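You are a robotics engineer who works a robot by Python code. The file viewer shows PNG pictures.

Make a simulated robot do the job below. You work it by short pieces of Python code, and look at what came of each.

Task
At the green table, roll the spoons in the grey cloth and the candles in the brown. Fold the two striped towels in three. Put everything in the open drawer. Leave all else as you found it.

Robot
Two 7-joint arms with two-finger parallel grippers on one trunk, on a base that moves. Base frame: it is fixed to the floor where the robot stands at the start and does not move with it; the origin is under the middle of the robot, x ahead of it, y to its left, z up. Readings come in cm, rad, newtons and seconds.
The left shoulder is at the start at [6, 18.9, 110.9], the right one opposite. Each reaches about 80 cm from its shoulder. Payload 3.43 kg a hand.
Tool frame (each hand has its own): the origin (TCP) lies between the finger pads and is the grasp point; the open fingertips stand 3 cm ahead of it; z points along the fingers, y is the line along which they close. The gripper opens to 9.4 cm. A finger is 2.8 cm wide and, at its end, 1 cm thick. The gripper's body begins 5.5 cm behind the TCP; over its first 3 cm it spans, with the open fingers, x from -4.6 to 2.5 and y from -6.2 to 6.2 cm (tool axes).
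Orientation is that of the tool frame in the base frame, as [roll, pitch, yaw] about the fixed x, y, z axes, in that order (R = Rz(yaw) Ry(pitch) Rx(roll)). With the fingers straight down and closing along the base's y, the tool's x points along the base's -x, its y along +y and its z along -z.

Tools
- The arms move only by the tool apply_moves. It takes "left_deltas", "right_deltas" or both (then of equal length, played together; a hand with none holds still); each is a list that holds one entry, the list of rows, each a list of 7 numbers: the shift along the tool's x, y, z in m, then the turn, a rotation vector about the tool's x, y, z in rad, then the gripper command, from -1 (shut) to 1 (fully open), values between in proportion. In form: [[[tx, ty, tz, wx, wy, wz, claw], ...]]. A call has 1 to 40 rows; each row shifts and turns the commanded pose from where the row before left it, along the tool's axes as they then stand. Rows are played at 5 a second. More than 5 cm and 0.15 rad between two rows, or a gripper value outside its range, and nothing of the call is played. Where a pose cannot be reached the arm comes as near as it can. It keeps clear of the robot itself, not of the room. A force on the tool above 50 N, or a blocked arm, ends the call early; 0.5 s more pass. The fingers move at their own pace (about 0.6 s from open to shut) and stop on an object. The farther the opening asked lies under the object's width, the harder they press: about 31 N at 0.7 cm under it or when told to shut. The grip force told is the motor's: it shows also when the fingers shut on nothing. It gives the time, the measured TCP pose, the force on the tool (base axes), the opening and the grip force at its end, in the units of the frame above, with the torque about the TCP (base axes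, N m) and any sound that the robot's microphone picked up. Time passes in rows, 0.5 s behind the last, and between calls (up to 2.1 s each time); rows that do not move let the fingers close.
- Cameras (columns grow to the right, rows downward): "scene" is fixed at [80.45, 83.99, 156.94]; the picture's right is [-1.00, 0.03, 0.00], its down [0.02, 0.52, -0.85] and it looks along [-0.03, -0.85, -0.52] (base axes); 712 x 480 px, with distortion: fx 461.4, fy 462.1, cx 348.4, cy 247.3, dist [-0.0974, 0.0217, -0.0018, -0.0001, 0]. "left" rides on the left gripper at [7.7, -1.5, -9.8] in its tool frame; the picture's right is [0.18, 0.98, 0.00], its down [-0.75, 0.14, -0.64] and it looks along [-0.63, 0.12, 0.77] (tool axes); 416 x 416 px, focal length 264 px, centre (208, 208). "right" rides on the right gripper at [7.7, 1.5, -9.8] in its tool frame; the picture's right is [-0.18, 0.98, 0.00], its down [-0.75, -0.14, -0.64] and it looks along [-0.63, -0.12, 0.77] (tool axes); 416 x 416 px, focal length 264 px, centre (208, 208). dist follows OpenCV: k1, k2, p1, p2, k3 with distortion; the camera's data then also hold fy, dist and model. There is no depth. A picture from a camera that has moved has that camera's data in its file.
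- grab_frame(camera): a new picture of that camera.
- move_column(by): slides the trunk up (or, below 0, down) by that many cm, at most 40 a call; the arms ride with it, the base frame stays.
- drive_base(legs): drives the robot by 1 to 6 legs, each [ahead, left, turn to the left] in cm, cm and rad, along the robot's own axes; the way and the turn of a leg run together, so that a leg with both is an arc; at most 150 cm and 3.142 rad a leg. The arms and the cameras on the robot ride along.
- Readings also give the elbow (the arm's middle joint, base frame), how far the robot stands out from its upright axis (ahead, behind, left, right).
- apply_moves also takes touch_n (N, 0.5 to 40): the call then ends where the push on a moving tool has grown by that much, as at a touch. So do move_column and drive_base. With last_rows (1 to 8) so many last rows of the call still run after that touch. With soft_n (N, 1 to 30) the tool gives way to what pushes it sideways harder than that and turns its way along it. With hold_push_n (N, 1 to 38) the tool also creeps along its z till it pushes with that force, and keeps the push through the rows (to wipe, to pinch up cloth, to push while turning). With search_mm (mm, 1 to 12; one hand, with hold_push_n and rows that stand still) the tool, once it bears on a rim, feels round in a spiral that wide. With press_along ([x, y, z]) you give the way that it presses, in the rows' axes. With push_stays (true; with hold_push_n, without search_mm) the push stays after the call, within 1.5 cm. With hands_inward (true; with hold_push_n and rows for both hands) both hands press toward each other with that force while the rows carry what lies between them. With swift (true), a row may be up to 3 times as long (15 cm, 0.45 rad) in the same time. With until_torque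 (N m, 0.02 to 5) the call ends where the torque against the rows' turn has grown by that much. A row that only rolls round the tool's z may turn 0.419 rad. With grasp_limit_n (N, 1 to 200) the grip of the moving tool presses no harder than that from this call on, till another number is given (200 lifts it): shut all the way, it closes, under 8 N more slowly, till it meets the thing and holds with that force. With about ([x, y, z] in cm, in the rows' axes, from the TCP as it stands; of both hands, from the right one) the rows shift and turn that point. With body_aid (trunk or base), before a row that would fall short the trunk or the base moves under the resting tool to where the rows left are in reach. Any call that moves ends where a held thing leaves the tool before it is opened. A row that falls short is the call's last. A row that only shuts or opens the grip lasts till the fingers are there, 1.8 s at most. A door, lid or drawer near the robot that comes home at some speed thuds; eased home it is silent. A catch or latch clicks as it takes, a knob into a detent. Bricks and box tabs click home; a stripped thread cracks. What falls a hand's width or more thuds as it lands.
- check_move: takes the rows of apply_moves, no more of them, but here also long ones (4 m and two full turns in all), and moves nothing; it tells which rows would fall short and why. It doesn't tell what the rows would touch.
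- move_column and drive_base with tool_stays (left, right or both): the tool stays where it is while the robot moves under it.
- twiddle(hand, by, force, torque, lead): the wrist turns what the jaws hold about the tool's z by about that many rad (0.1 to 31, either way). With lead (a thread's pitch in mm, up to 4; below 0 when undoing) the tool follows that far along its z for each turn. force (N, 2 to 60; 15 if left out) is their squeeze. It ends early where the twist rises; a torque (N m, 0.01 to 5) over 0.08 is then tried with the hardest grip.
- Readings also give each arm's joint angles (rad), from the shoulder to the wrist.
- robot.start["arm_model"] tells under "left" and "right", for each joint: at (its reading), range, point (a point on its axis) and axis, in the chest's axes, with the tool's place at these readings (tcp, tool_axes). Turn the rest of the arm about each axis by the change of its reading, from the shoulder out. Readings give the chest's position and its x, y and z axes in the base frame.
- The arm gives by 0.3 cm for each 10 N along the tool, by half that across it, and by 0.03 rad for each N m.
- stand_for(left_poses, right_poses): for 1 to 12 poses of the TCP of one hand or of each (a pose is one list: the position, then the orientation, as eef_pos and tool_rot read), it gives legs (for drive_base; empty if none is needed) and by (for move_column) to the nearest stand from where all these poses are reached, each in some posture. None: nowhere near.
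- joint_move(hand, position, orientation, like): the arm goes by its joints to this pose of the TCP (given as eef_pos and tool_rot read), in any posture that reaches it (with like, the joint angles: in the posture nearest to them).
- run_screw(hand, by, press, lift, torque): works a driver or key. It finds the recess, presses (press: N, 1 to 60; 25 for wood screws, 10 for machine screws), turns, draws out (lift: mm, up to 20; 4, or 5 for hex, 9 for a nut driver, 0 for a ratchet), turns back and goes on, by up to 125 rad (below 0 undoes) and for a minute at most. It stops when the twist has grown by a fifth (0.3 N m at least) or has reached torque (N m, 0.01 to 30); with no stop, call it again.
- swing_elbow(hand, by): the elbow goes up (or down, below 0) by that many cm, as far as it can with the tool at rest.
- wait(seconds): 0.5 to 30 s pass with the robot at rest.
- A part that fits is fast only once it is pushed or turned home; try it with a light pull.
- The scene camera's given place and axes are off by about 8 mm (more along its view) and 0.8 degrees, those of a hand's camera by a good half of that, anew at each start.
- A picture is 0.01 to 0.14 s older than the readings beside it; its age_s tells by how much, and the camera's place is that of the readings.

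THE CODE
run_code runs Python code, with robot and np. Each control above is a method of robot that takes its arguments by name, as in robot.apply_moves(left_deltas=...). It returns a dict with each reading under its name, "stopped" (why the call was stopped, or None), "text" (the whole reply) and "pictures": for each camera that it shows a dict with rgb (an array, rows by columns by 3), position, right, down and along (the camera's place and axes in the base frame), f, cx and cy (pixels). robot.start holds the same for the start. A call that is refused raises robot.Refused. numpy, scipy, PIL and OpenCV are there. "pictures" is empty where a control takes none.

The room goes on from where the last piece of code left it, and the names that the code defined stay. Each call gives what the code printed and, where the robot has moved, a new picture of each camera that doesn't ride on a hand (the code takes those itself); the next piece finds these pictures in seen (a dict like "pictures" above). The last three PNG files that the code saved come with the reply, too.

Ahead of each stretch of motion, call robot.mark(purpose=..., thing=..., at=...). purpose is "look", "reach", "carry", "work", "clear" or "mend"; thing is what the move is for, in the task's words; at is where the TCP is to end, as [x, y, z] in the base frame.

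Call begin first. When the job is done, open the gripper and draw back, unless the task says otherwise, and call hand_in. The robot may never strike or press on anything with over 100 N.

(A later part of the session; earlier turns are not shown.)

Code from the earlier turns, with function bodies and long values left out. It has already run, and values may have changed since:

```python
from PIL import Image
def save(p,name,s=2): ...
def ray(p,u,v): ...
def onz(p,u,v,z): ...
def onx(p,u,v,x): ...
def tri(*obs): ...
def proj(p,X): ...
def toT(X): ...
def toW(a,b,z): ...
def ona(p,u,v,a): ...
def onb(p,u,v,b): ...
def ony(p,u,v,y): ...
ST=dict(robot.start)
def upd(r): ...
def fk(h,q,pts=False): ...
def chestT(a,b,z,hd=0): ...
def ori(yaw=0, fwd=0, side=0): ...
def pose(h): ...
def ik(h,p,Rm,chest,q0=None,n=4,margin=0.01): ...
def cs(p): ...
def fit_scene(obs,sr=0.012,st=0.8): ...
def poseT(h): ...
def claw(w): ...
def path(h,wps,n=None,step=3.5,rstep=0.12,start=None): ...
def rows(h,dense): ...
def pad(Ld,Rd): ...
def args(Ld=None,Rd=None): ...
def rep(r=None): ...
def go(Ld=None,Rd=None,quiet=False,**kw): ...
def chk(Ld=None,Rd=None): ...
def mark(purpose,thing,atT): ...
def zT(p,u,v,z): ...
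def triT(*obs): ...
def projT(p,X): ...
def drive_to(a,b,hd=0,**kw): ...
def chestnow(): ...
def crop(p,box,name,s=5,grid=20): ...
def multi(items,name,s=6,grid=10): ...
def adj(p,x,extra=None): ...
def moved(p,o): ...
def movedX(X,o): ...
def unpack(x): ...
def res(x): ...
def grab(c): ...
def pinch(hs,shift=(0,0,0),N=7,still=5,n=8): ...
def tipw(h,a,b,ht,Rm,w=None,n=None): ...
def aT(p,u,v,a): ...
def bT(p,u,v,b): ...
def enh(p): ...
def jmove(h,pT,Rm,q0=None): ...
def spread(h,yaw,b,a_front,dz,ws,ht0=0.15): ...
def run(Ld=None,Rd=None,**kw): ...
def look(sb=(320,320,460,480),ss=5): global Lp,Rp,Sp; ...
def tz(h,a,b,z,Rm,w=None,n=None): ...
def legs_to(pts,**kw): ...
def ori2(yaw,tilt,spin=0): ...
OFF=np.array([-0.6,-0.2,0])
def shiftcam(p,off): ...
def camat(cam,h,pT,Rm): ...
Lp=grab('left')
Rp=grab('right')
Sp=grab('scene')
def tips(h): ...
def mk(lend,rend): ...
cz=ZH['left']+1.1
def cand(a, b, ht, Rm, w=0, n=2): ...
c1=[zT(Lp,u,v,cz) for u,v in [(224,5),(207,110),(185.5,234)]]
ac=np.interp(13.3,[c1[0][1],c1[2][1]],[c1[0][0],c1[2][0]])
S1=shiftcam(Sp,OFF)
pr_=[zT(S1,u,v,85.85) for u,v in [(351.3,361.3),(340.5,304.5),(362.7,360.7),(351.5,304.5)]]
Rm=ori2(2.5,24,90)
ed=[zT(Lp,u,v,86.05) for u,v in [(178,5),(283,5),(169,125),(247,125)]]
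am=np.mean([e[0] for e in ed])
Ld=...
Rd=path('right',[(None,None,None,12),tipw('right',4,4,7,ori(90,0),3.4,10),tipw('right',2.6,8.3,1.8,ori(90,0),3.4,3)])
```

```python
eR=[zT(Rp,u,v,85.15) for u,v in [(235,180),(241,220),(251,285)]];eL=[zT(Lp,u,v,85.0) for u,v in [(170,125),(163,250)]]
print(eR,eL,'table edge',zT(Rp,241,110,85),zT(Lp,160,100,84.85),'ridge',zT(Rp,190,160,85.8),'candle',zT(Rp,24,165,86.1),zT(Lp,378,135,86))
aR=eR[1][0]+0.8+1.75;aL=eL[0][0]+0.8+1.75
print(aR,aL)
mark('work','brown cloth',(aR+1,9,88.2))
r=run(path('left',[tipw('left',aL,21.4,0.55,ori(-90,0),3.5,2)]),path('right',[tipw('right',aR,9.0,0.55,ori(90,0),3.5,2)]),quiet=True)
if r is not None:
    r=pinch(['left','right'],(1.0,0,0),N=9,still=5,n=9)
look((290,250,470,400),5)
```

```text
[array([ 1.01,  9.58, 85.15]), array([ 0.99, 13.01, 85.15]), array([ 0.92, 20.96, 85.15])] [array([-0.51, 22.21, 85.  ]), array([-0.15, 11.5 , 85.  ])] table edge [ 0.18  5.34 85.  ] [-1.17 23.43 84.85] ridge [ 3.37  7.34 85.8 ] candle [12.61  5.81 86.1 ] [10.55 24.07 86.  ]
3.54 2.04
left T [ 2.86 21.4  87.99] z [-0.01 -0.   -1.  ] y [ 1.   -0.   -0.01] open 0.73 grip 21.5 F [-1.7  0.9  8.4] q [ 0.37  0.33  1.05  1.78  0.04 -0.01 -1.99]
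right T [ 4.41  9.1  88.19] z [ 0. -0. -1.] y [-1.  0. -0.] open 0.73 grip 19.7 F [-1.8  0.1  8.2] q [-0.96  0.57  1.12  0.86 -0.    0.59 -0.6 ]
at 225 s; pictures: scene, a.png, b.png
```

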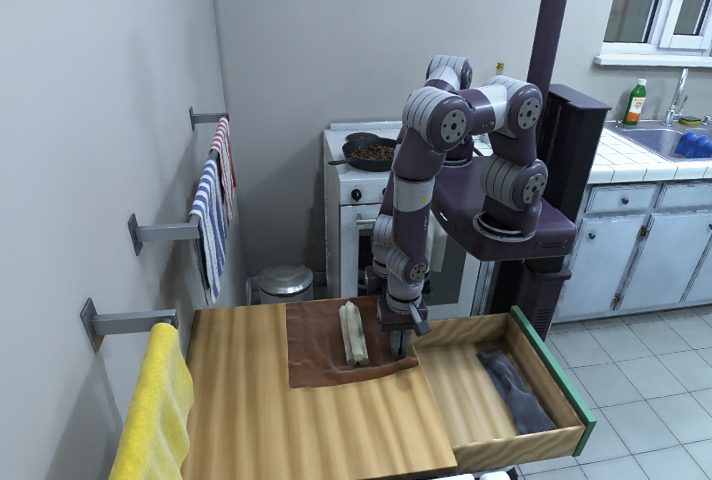

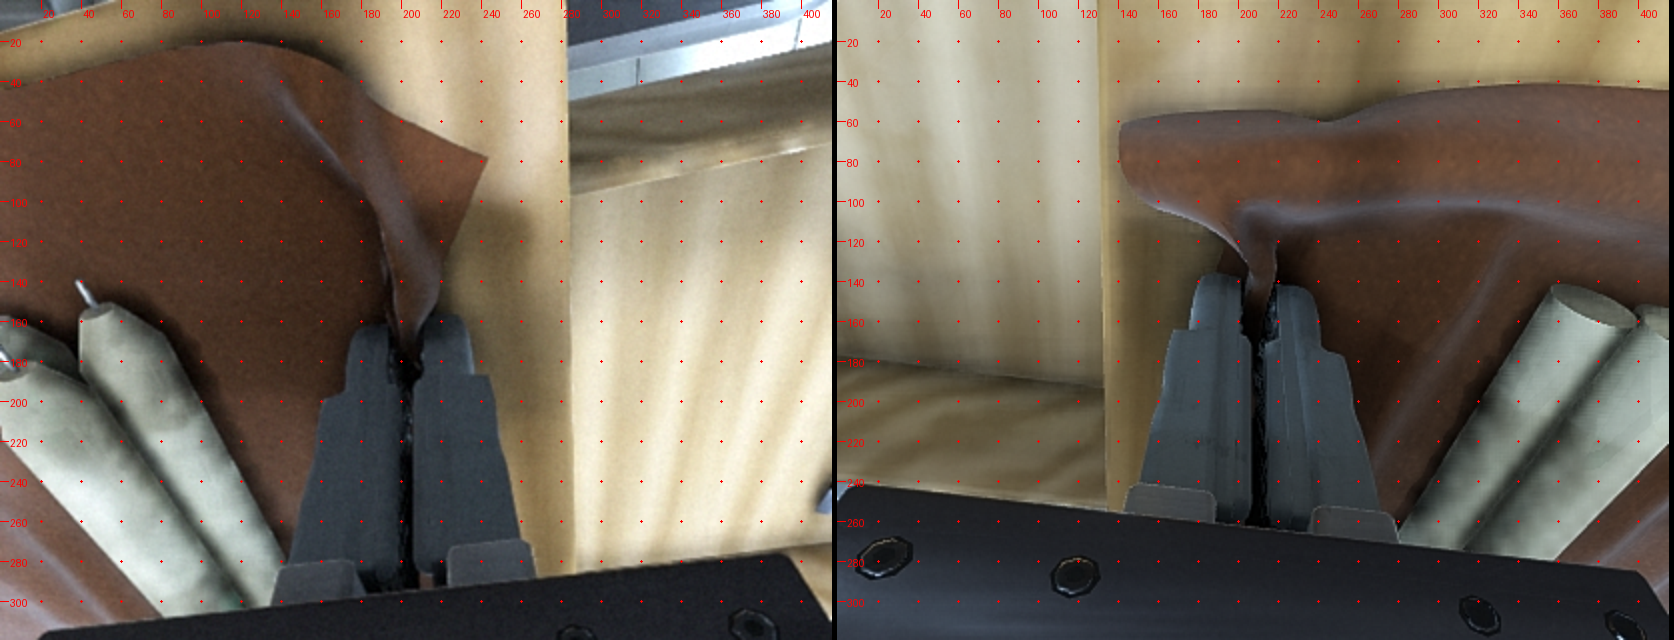

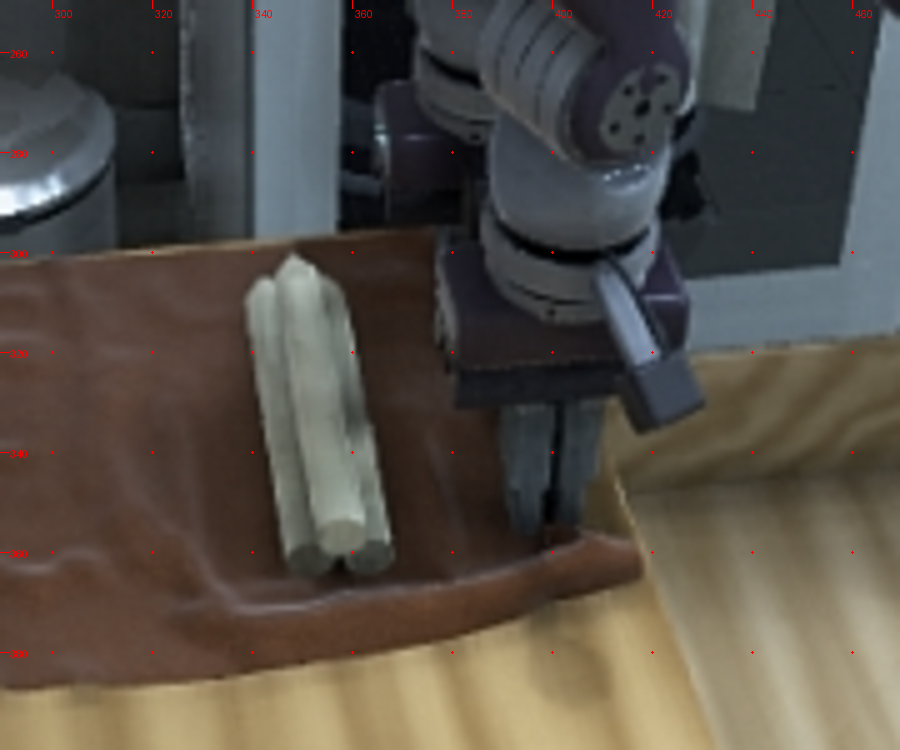

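```python
def invol(L,C1,C2,r,phis):
    out=[];C1=np.array(C1);C2=np.array(C2);d=C2-C1;ps=np.degrees(np.arctan2(d[1],d[0]));D=np.linalg.norm(d)
    for ph in phis:
        u=np.array([np.cos(np.radians(ph)),np.sin(np.radians(ph))]);n=np.array([-u[1],u[0]])
        l=L-r*np.radians(180-ph)
        out.append(C1+r*n+l*u if ph>=ps else C2+r*n+(l-D)*u)
    return out
phis=[168,150,125,100,75,55,25];tl=[0,-3,-8,-13,-18,-22,-24]
pL=invol(7.4,(10.6,1.25),(11.85,3.05),1.25,phis);pR=invol(6.9,(11.6,1.25),(12.85,3.05),1.25,phis)
print(np.round(pL,1),np.round(pR,1))
Ld=path('left',[tipw('left',p[0],21.4,p[1]+0.1,ori(-90,f),0,2) for p,f in zip(pL,tl)])
Rd=path('right',[tipw('right',p[0],9.0,p[1]+0.1,ori(90,f),0,2) for p,f in zip(pR,tl)])
mark('work','brown cloth',tuple(Ld[-1][0]))
run(Ld,Rd)
look((290,250,470,400),5)
```

```text
[[ 3.4  1.5]
 [ 4.1  3.5]
 [ 6.   5.6]
 [ 8.4  6.6]
 [10.7  6.5]
 [12.2  5.8]
 [13.   5. ]] [[ 4.8  1.4]
 [ 5.6  3.3]
 [ 7.3  5.2]
 [ 9.5  6.1]
 [11.6  6. ]
 [13.   5.4]
 [13.5  4.7]]
NOT RUN: right hand would fall short: row 10, 11, 12, 13, 14 (row 10: joint 6 at its end (1 is at the shoulder); short by 0.7 cm and 0.035 rad; the last pose is in reach with the trunk moved by 5.0 cm; with body_aid the robot looks for a place from which the rows are in reach)
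at 225 s; pictures: scene, a.png, b.png
```

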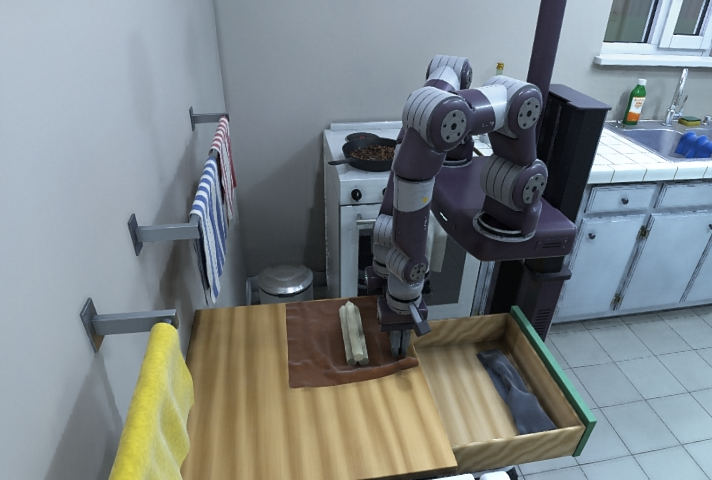

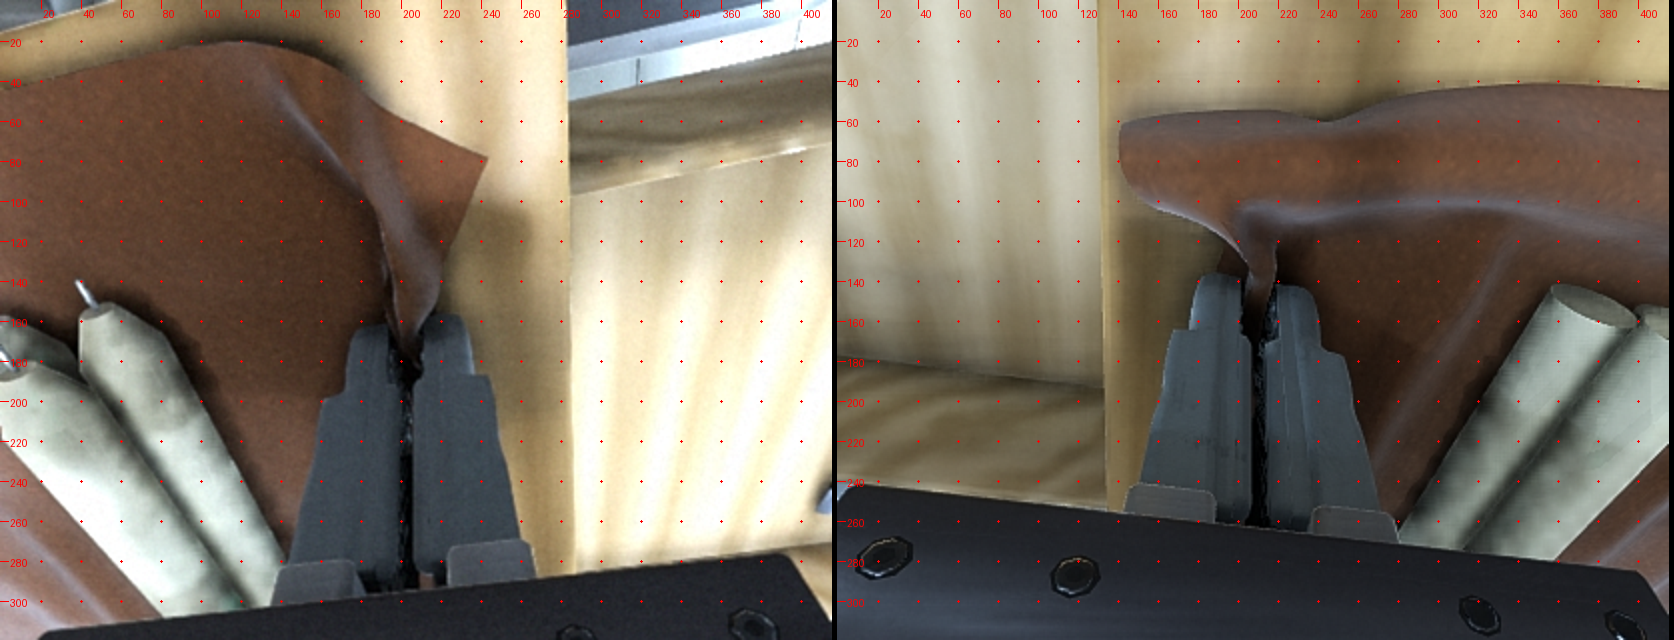

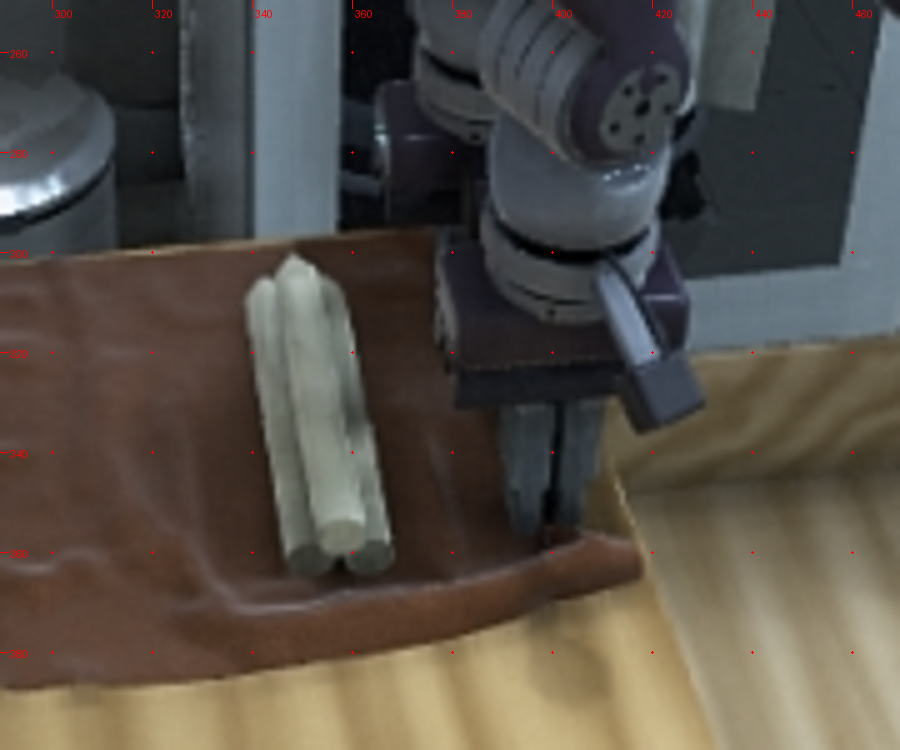

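```python
for k,sd in ((0.8,10),(0.7,8),(0.6,8),(0.5,5)):
    Rd=path('right',[tipw('right',p[0],9.0,p[1]+0.1,ori(90,f*k,-sd*f/24),0,2) for p,f in zip(pR,tl)])
    t=robot.check_move(**args(Ld,Rd))['text'];print(k,sd,t[:100])
    if t.startswith('every'): break
if t.startswith('every'):
    go(Ld,Rd);look((290,250,470,400),5)
```

```text
0.8 10 every row is in reach
left T [14.34 21.46 92.38] z [-0.4   0.   -0.92] y [ 0.92  0.01 -0.4 ] open 0.73 grip 21.5 F [-0.1 -0.2  0.1] q [ 0.2   0.72  0.64  1.26 -0.11  0.92 -1.69]
right T [14.65  8.45 92.3 ] z [-0.33  0.16 -0.93] y [-0.94 -0.06  0.32] open 0.62 grip 15.7 F [ 0.1  0.8 -0.1] q [-0.64  1.01  0.4   0.98  0.41  0.97 -1.23]
at 228 s; pictures: scene, a.png, b.png
```

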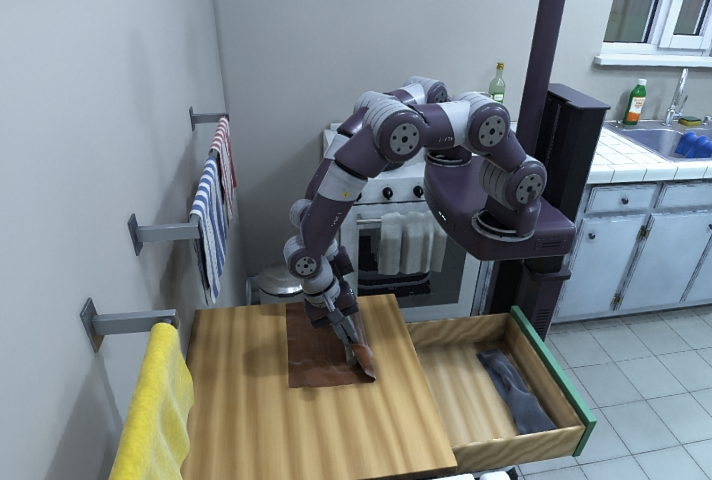

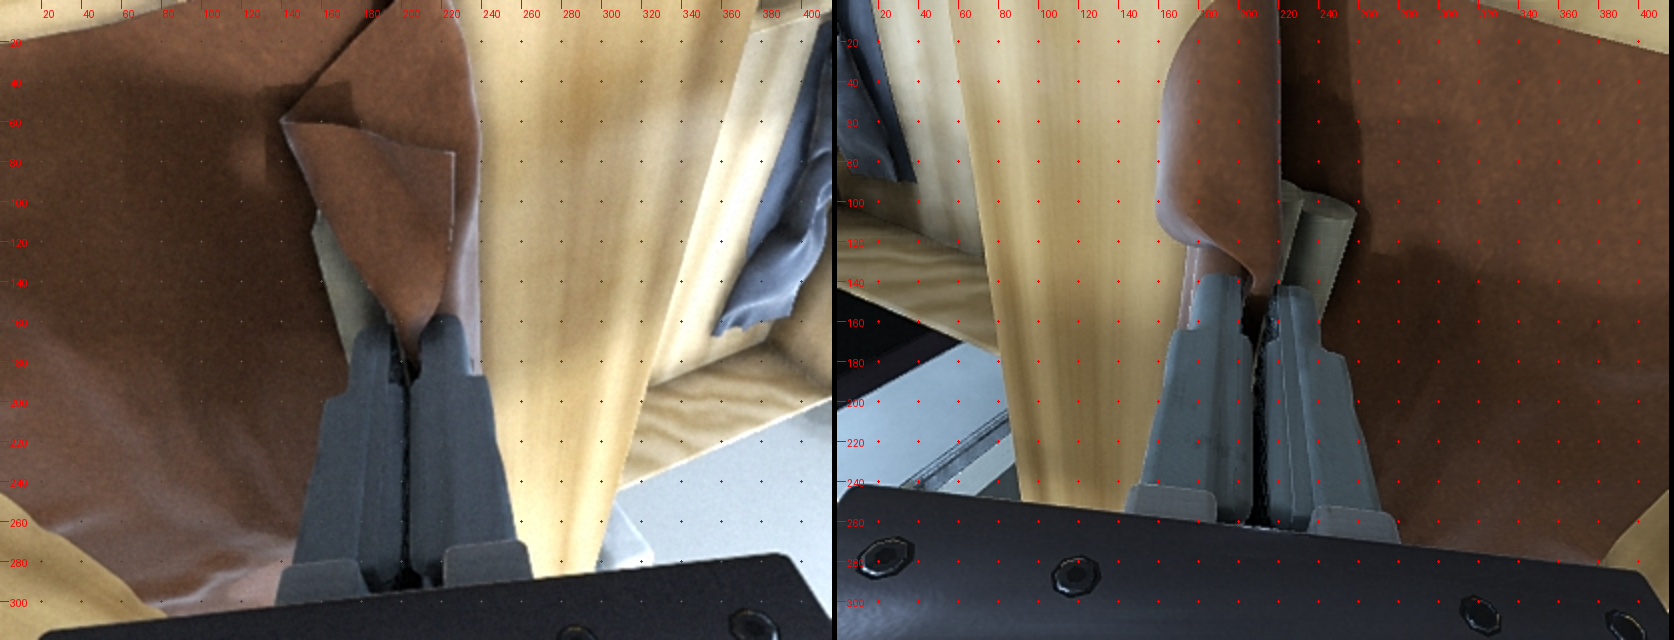

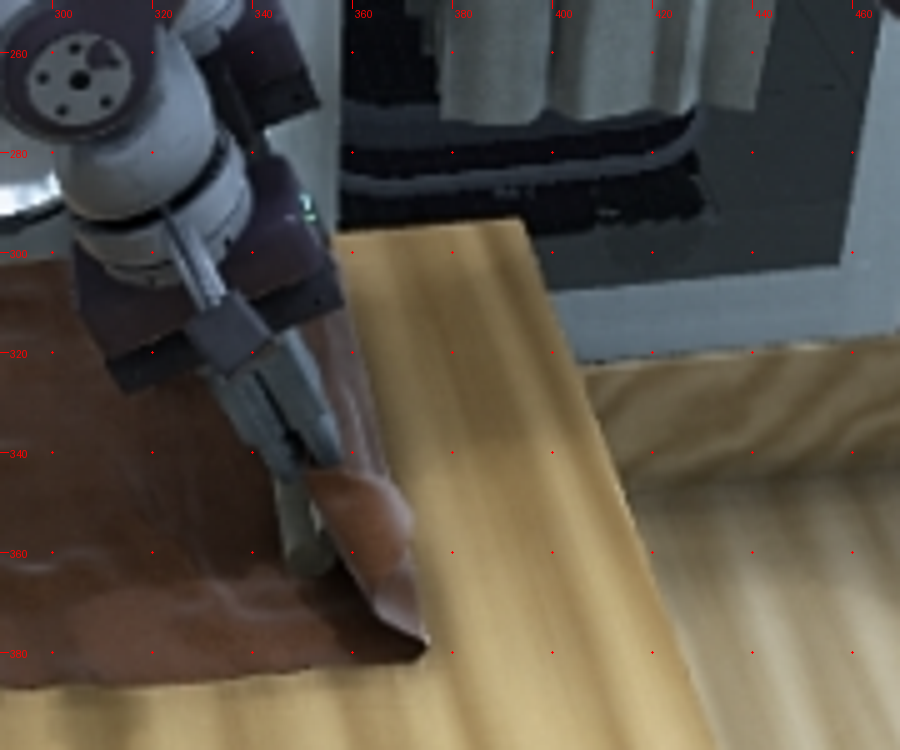

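```python
cb=[(13.2,4.9,-24,1.7,2),(14.4,4.15,-22,1.7,2),(15.6,2.8,-18,1.7,2),(17,1.7,-13,1.7,2),(19.5,1.8,-6,2.2,2)]
Ld=path('left',[tipw('left',a,21.4,h,ori(-90,f),w,n) for a,h,f,w,n in cb]+[tipw('left',23.5,24,2.6,ori(-90,0),3.0,3)])
Rd=path('right',[tipw('right',a+0.8,9.0,h,ori(90,f*0.68,10),w,n) for a,h,f,w,n in cb]+[tipw('right',24.3,5.5,2.6,ori(90,0,8),3.0,3)])
mark('reach','brown cloth',tuple(Ld[-1][0]))
run(Ld,Rd)
look((260,270,440,410),5)
```

```text
left T [23.47 23.96 90.44] z [-0. -0. -1.] y [ 1. -0. -0.] open 3.02 grip 0.1 F [0.  0.1 0. ] q [ 0.26  0.75  0.65  1.17  0.    0.57 -1.83]
right T [24.35  5.11 90.55] z [-0.01  0.14 -0.99] y [-1.   -0.01  0.01] open 3.0 grip 0.0 F [-0.2  1.  -0.3] q [-0.56  1.06  0.38  0.9   0.18  0.74 -1.15]
at 231 s; pictures: scene, a.png, b.png
```

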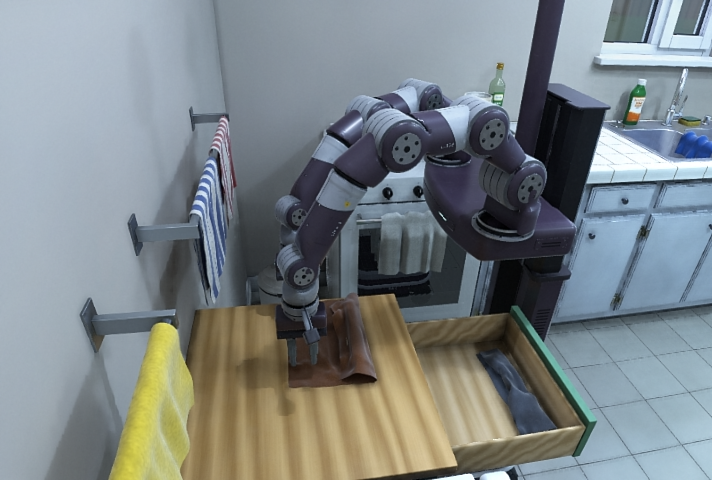

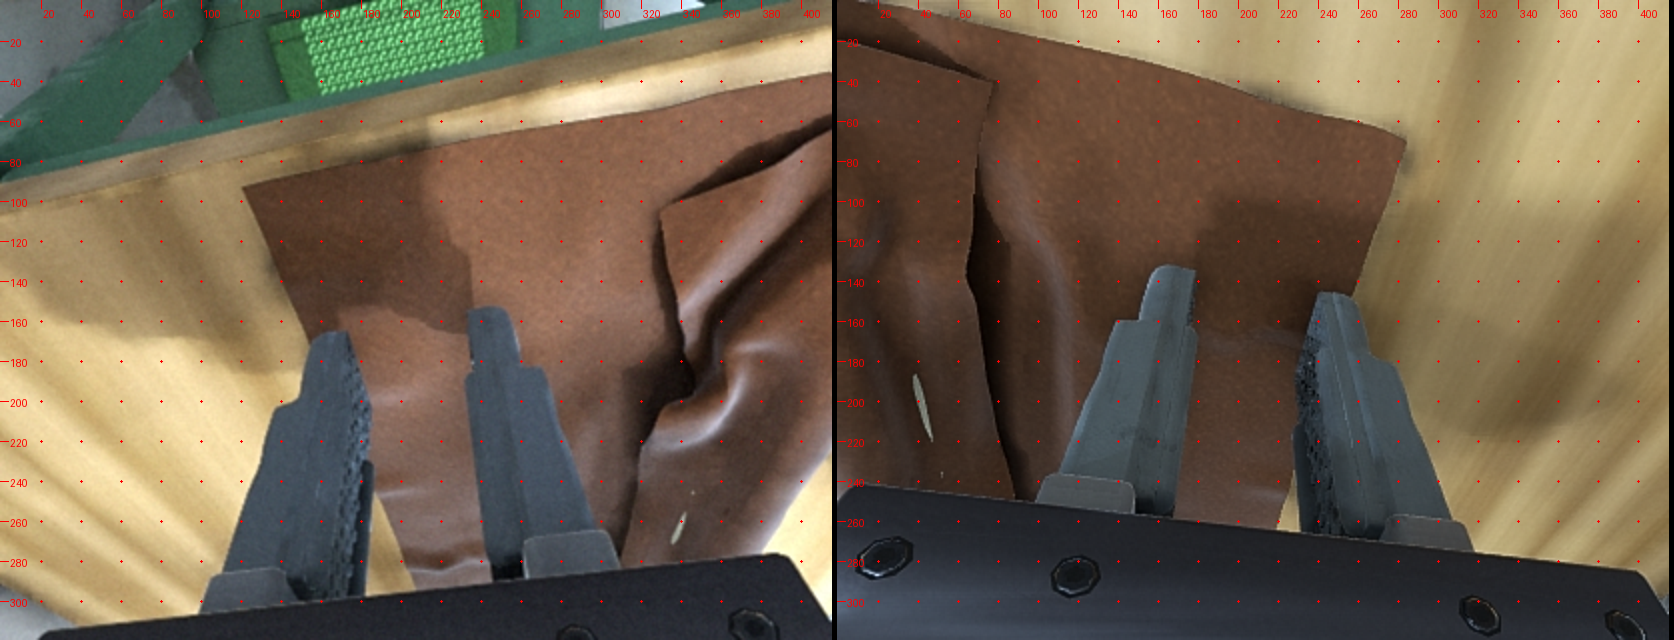

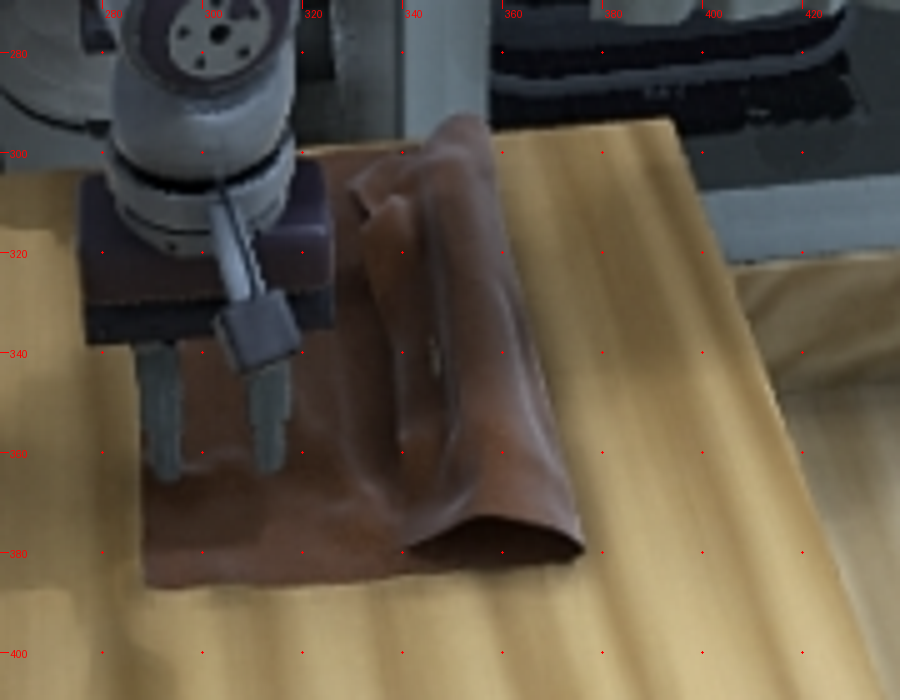

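```python
eR=[zT(Rp,u,v,85.15) for u,v in [(121,92),(152,168),(190,250)]];eL=[zT(Lp,u,v,85.0) for u,v in [(284,70),(259,143),(220,260)]]
print(eR,eL)
print('flap edge',[zT(Lp,u,v,85.5) for u,v in [(78,40),(65,130),(88,245)]],[zT(Rp,u,v,85.6) for u,v in [(329,103),(320,225)]])
aR=eR[1][0]-0.7-1.7;aL=eL[1][0]-0.7-1.7;print(aR,aL)
mark('work','brown cloth',(aL-1,24.3,88))
r=run(path('left',[tipw('left',aL,24.3,1.6,ori(-90,0),3.4,1),tipw('left',aL,24.3,0.5,ori(-90,0),3.4,1)]),path('right',[tipw('right',aR,5.3,1.7,ori(90,0,6),3.4,1),tipw('right',aR,5.3,0.6,ori(90,0,6),3.4,1)]))
if r is not None:
    r=pinch(['left','right'],(-1.0,0,0),N=9,still=5,n=9)
look((260,270,440,410),5)
```

```text
[array([27.86,  0.88, 85.15]), array([27.91,  5.82, 85.15]), array([27.62, 15.39, 85.15])] [array([26.66, 28.47, 85.  ]), array([26.63, 24.31, 85.  ]), array([26.66, 12.74, 85.  ])]
flap edge [array([16.58, 28.03, 85.5 ]), array([15.26, 23.3 , 85.5 ]), array([15.48, 13.3 , 85.5 ])] [array([17.46,  3.25, 85.6 ]), array([16.6 , 13.56, 85.6 ])]
25.51 24.23
left T [24.23 24.33 88.31] z [-0.  0. -1.] y [ 1. -0. -0.] open 3.42 grip 0.1 F [ 0.3 -0.   0.2] q [ 0.26  0.84  0.64  1.1  -0.01  0.57 -1.82]
right T [25.45  4.99 88.66] z [ 0.    0.11 -0.99] y [-1.  0. -0.] open 3.39 grip 0.0 F [-0.3  0.8  0.1] q [-0.55  1.17  0.34  0.82  0.13  0.76 -1.1 ]
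left T [23.46 24.36 87.86] z [ 0. -0. -1.] y [ 1. -0.  0.] open 0.22 grip 28.1 F [2.1 0.1 8.8] q [ 0.26  0.83  0.65  1.12  0.    0.54 -1.84]
right T [24.67  5.08 88.32] z [ 0.01  0.1  -0.99] y [-1.    0.   -0.01] open 0.76 grip 9.8 F [1.7 0.5 9.1] q [-0.56  1.15  0.36  0.84  0.13  0.73 -1.09]
at 236 s; pictures: scene, a.png, b.png
```

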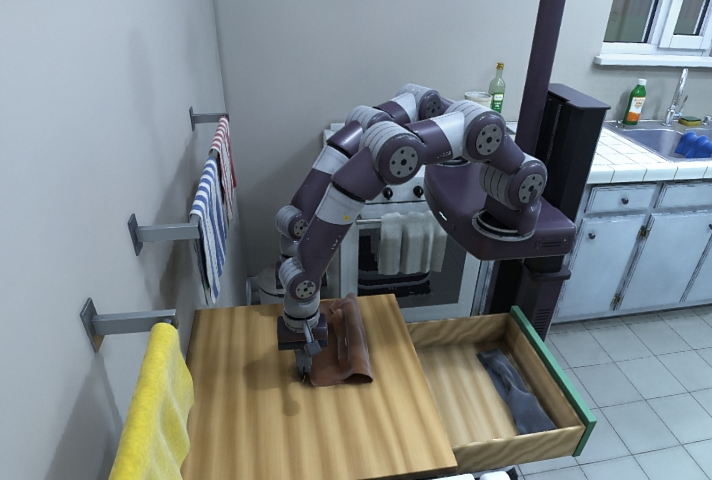

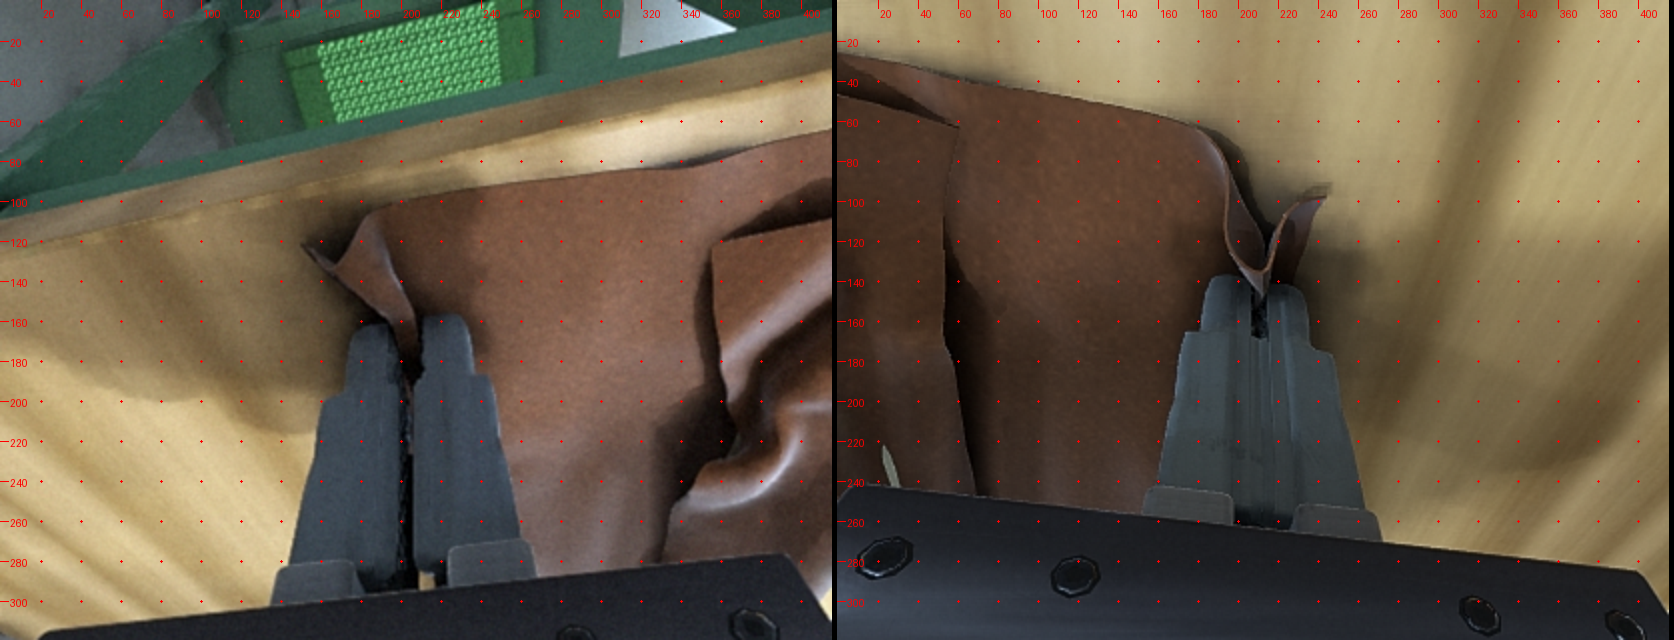

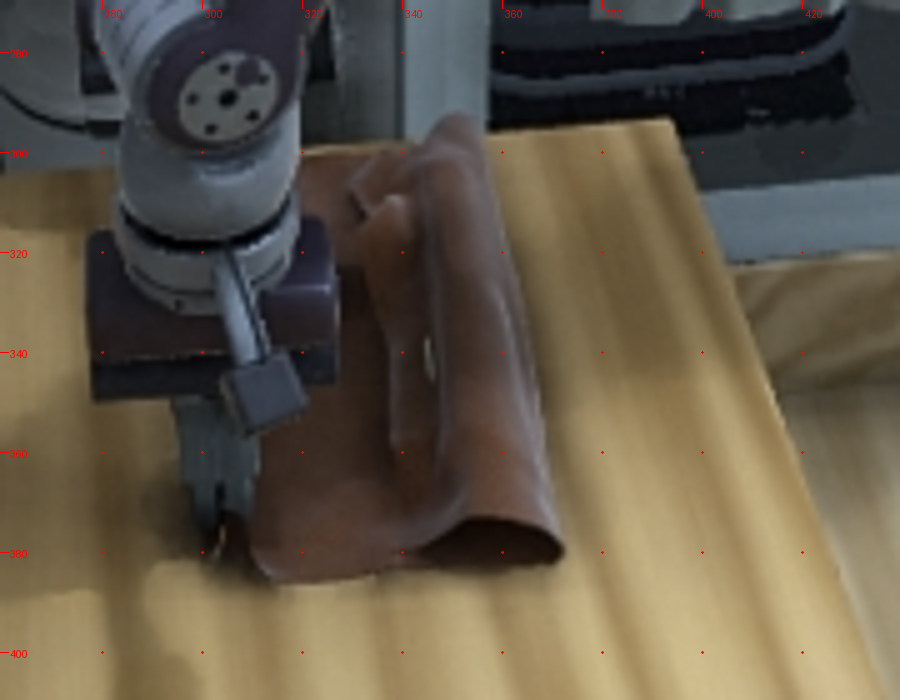

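```python
rep()
```

```text
left T [23.46 24.36 87.86] z [ 0. -0. -1.] y [ 1. -0.  0.] open 0.22 grip 28.1 F [2.1 0.1 8.8] q [ 0.26  0.83  0.65  1.12  0.    0.54 -1.84]
right T [24.67  5.08 88.32] z [ 0.01  0.1  -0.99] y [-1.    0.   -0.01] open 0.76 grip 9.8 F [1.7 0.5 9.1] q [-0.56  1.15  0.36  0.84  0.13  0.73 -1.09]
at 236 s; pictures: none, as the robot has not moved
```

```python
look()
Image.fromarray(Sp['rgb']).resize((1424,960),Image.BICUBIC).save('c.png')
```

```text
at 236 s; pictures: a.png, b.png, c.png
```

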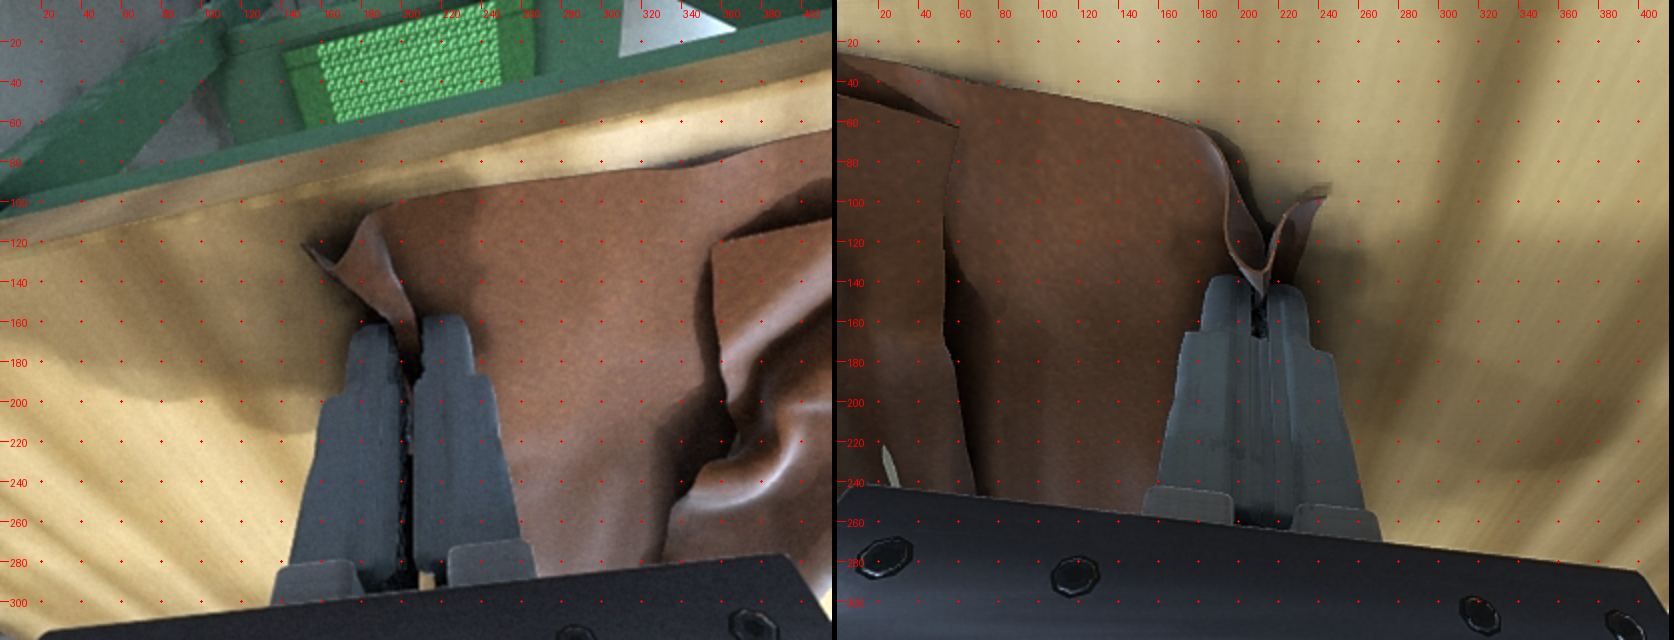

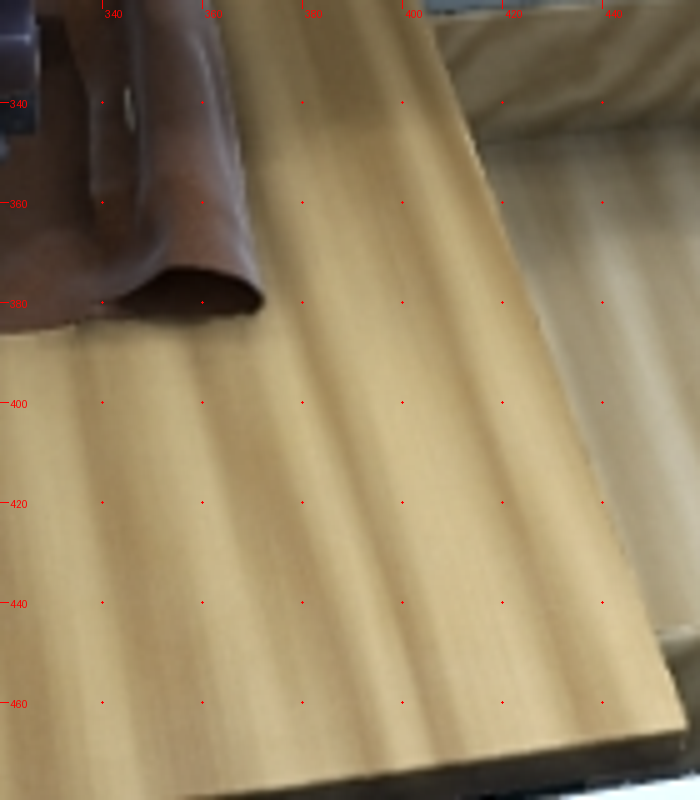

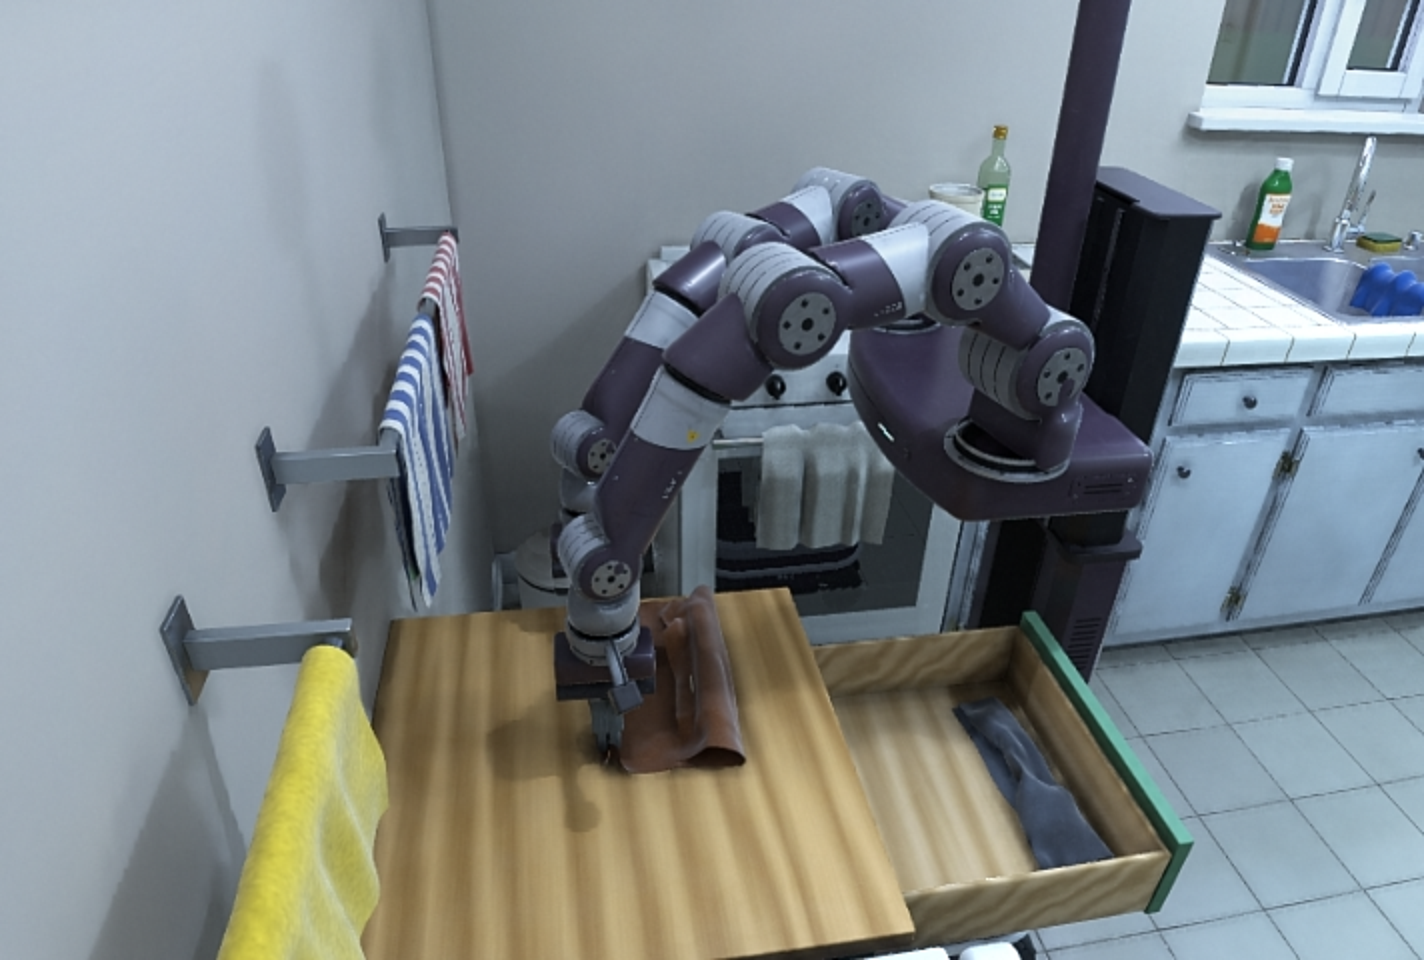

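```python
phis=[165,145,125,105,85,65,45,25,5,-15,-35]
pts=[(-p[0],p[1]) for p in invol(9.5,(-13.4,1.35),(-12.2,3.25),1.45,phis)]
print(np.round(pts,1))
def mkfold(tl,tr):
    Lw=[];Rw=[]
    for i,(a,z) in enumerate(pts):
        s=min(1,(i+1)/7)
        Lw.append(tipw('left',a,24.36,z,ori(-90,tl*s),0,1))
        Rw.append(tipw('right',a+1.1,5.3,z,ori(90,tr*s,6*(1-s)),0,1))
    return path('left',Lw),path('right',Rw)
for tl,tr in [(0,0),(10,15),(15,15),(20,20)]:
    Ld,Rd=mkfold(tl,tr)
    print(tl,tr,ik('left',Ld[-1][0],Ld[-1][1],chestnow(),ST['left_joint angles'],1),ik('right',Rd[-1][0],Rd[-1][1],chestnow(),ST['right_joint angles'],1))
    chk(Ld,Rd)
```

```text
[[22.6  2.3]
 [21.3  5.1]
 [19.2  7.2]
 [16.8  8.3]
 [14.2  8.5]
 [11.9  7.9]
 [10.5  7. ]
 [ 9.8  6. ]
 [ 9.5  4.9]
 [ 9.6  4.1]
 [ 9.9  3.4]]
0 0 (array([ 0.38,  0.37,  0.92,  1.6 , -0.  ,  0.25, -1.95]), 0.01) (array([-0.78,  0.72,  0.61,  1.28,  0.  ,  0.53, -0.79]), 0.0)
every row is in reach
10 15 (array([ 0.43,  0.02,  1.4 ,  1.4 ,  0.43,  0.17, -2.43]), 0.01) (array([-0.89,  0.54,  0.86,  1.29, -0.64,  0.35, -0.09]), 0.02)
every row is in reach
15 15 (array([ 0.46, -0.17,  1.65,  1.29,  0.71,  0.18, -2.73]), 0.01) (array([-0.89,  0.54,  0.86,  1.29, -0.64,  0.35, -0.09]), 0.02)
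every row is in reach
20 20 (array([ 0.5 ,  0.15,  1.2 ,  1.69, -0.66, -0.27, -1.4 ]), 0.02) (array([-0.93,  0.44,  1.06,  1.17, -0.85,  0.37,  0.15]), 0.01)
left hand would fall short: row 8, 10 (row 8: joint 2, 7 at its end (1 is at the shoulder); short by 1.3 cm and 0.0 rad; another posture of the arm reaches the last pose; with body_aid the robot looks for a place from which the rows are in reach)
at 236 s; pictures: scene
```

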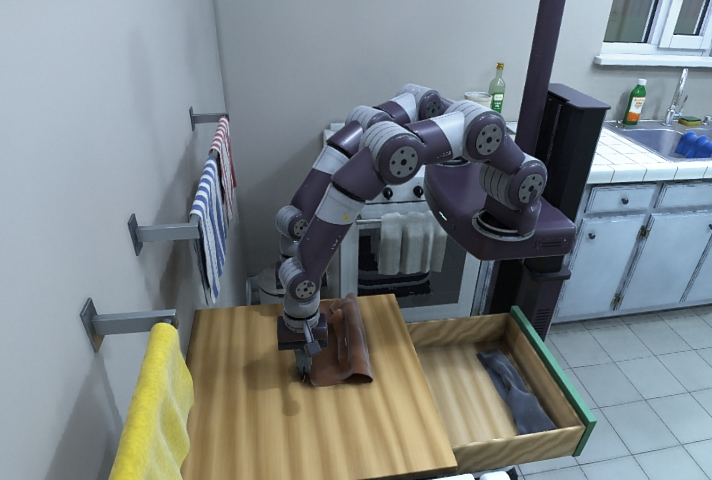

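```python
pts=[(22.6,2.3),(21.2,5.0),(19.2,7.1),(16.8,8.2),(14.2,8.4),(11.9,7.8),(10.3,6.8),(9.4,5.6),(9.1,4.4),(9.1,3.5)]
Ld,Rd=mkfold(6,10)
mark('work','roll the candles in the brown cloth',Ld[-1][0])
run(Ld,Rd)
look()
```

```text
left T [ 8.52 24.25 91.01] z [ 0.1   0.01 -0.99] y [ 0.99 -0.    0.1 ] open 0.22 grip 28.2 F [ 0.3 -0.3  0.3] q [ 0.41  0.22  1.09  1.62  0.31  0.11 -2.3 ]
right T [ 9.47  5.24 91.17] z [ 0.17  0.   -0.99] y [-0.99 -0.   -0.17] open 0.76 grip 10.2 F [0.  1.3 0.2] q [-0.87  0.61  0.73  1.37 -0.38  0.35 -0.34]
at 238 s; pictures: scene, a.png, b.png
```

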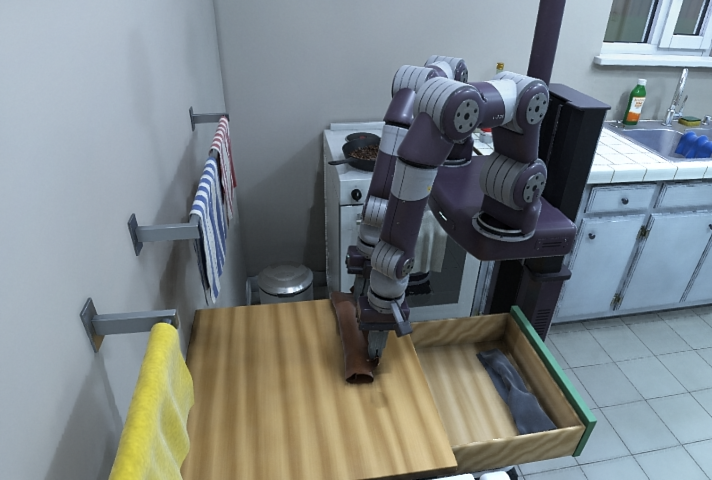

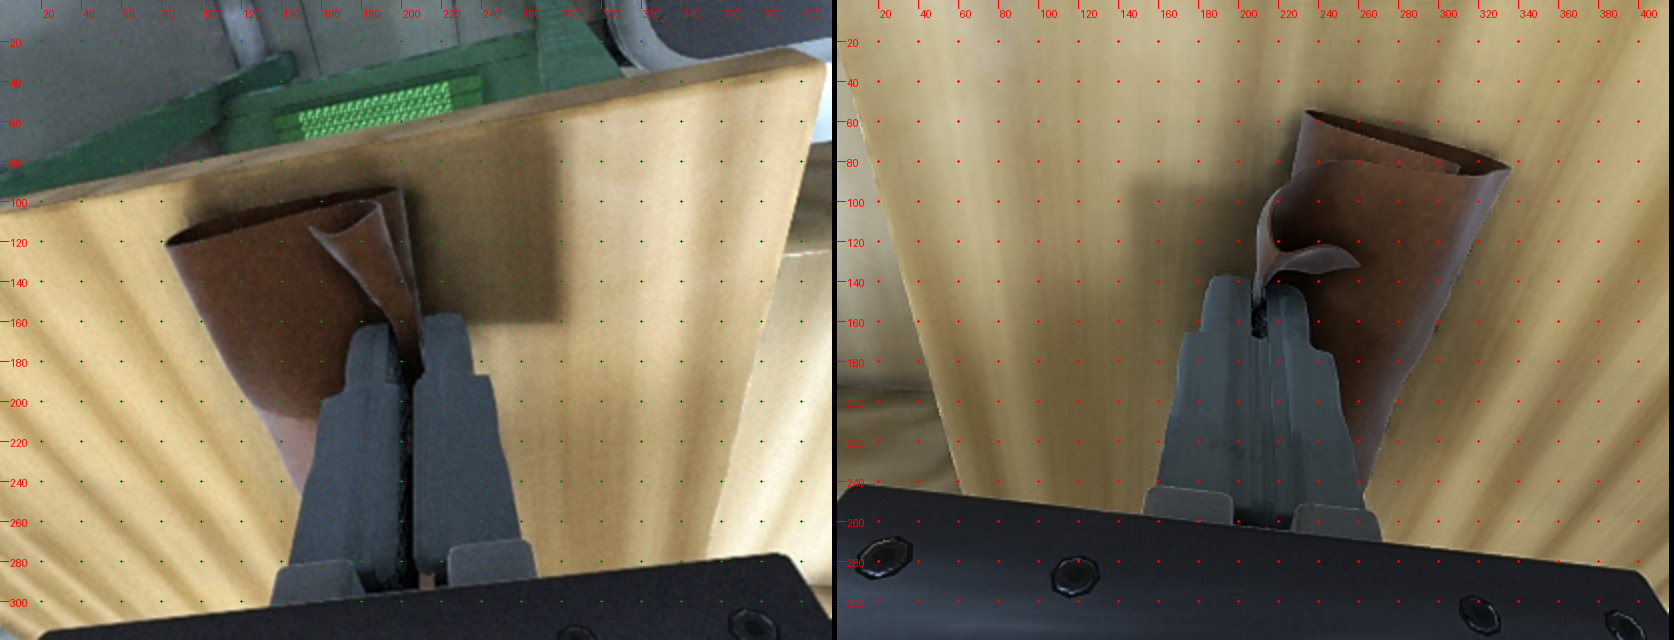

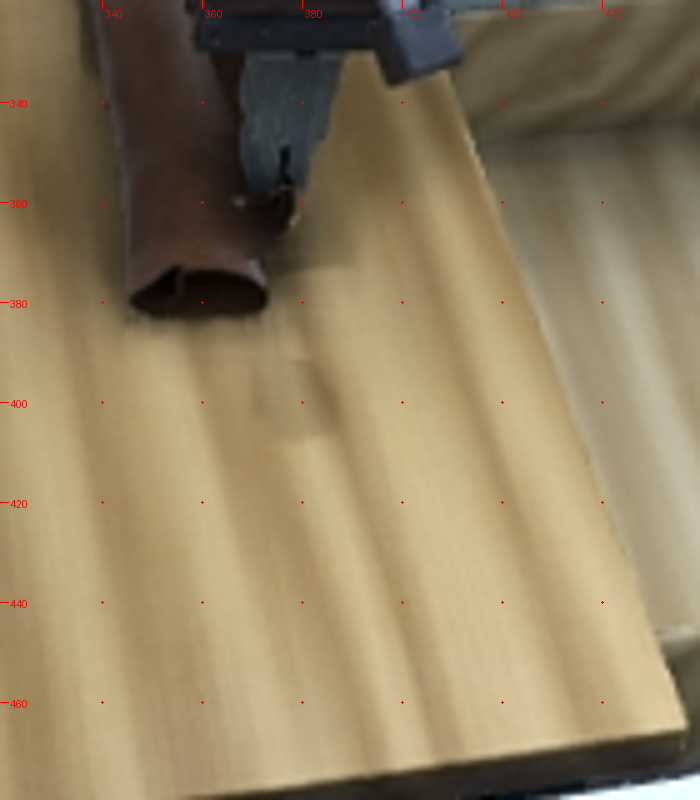

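```python
RL=ori(-90,3);RR=ori(90,6)
seq=[(8.5,3.0,1.7,2),(7.6,2.3,1.7,1),(6.4,1.5,1.7,1),(5.0,1.1,1.7,1),(3.8,1.8,1.7,1),(3.6,4.5,2.5,1),(5.0,7.5,3.5,1)]
Ld=path('left',[tipw('left',a,24.3,z,RL,w,n) for a,z,w,n in seq])
Rd=path('right',[tipw('right',a+1.1,5.3,z,RR,w,n) for a,z,w,n in seq])
mark('work','smooth the hem of the brown cloth',Ld[-1][0])
run(Ld,Rd)
look((320,280,420,400),7)
```

```text
left T [ 4.87 24.34 95.29] z [ 0.05 -0.   -1.  ] y [ 1.   -0.    0.05] open 3.53 grip 0.1 F [ 0.3 -0.   0.1] q [ 0.46  0.13  0.95  1.87  0.16  0.15 -2.2 ]
right T [ 5.76  5.34 95.48] z [ 0.11 -0.   -0.99] y [-0.99  0.   -0.11] open 3.47 grip 0.0 F [ 0.2  0.8 -0.3] q [-0.92  0.46  0.73  1.49 -0.22  0.41 -0.45]
at 240 s; pictures: scene, a.png, b.png
```

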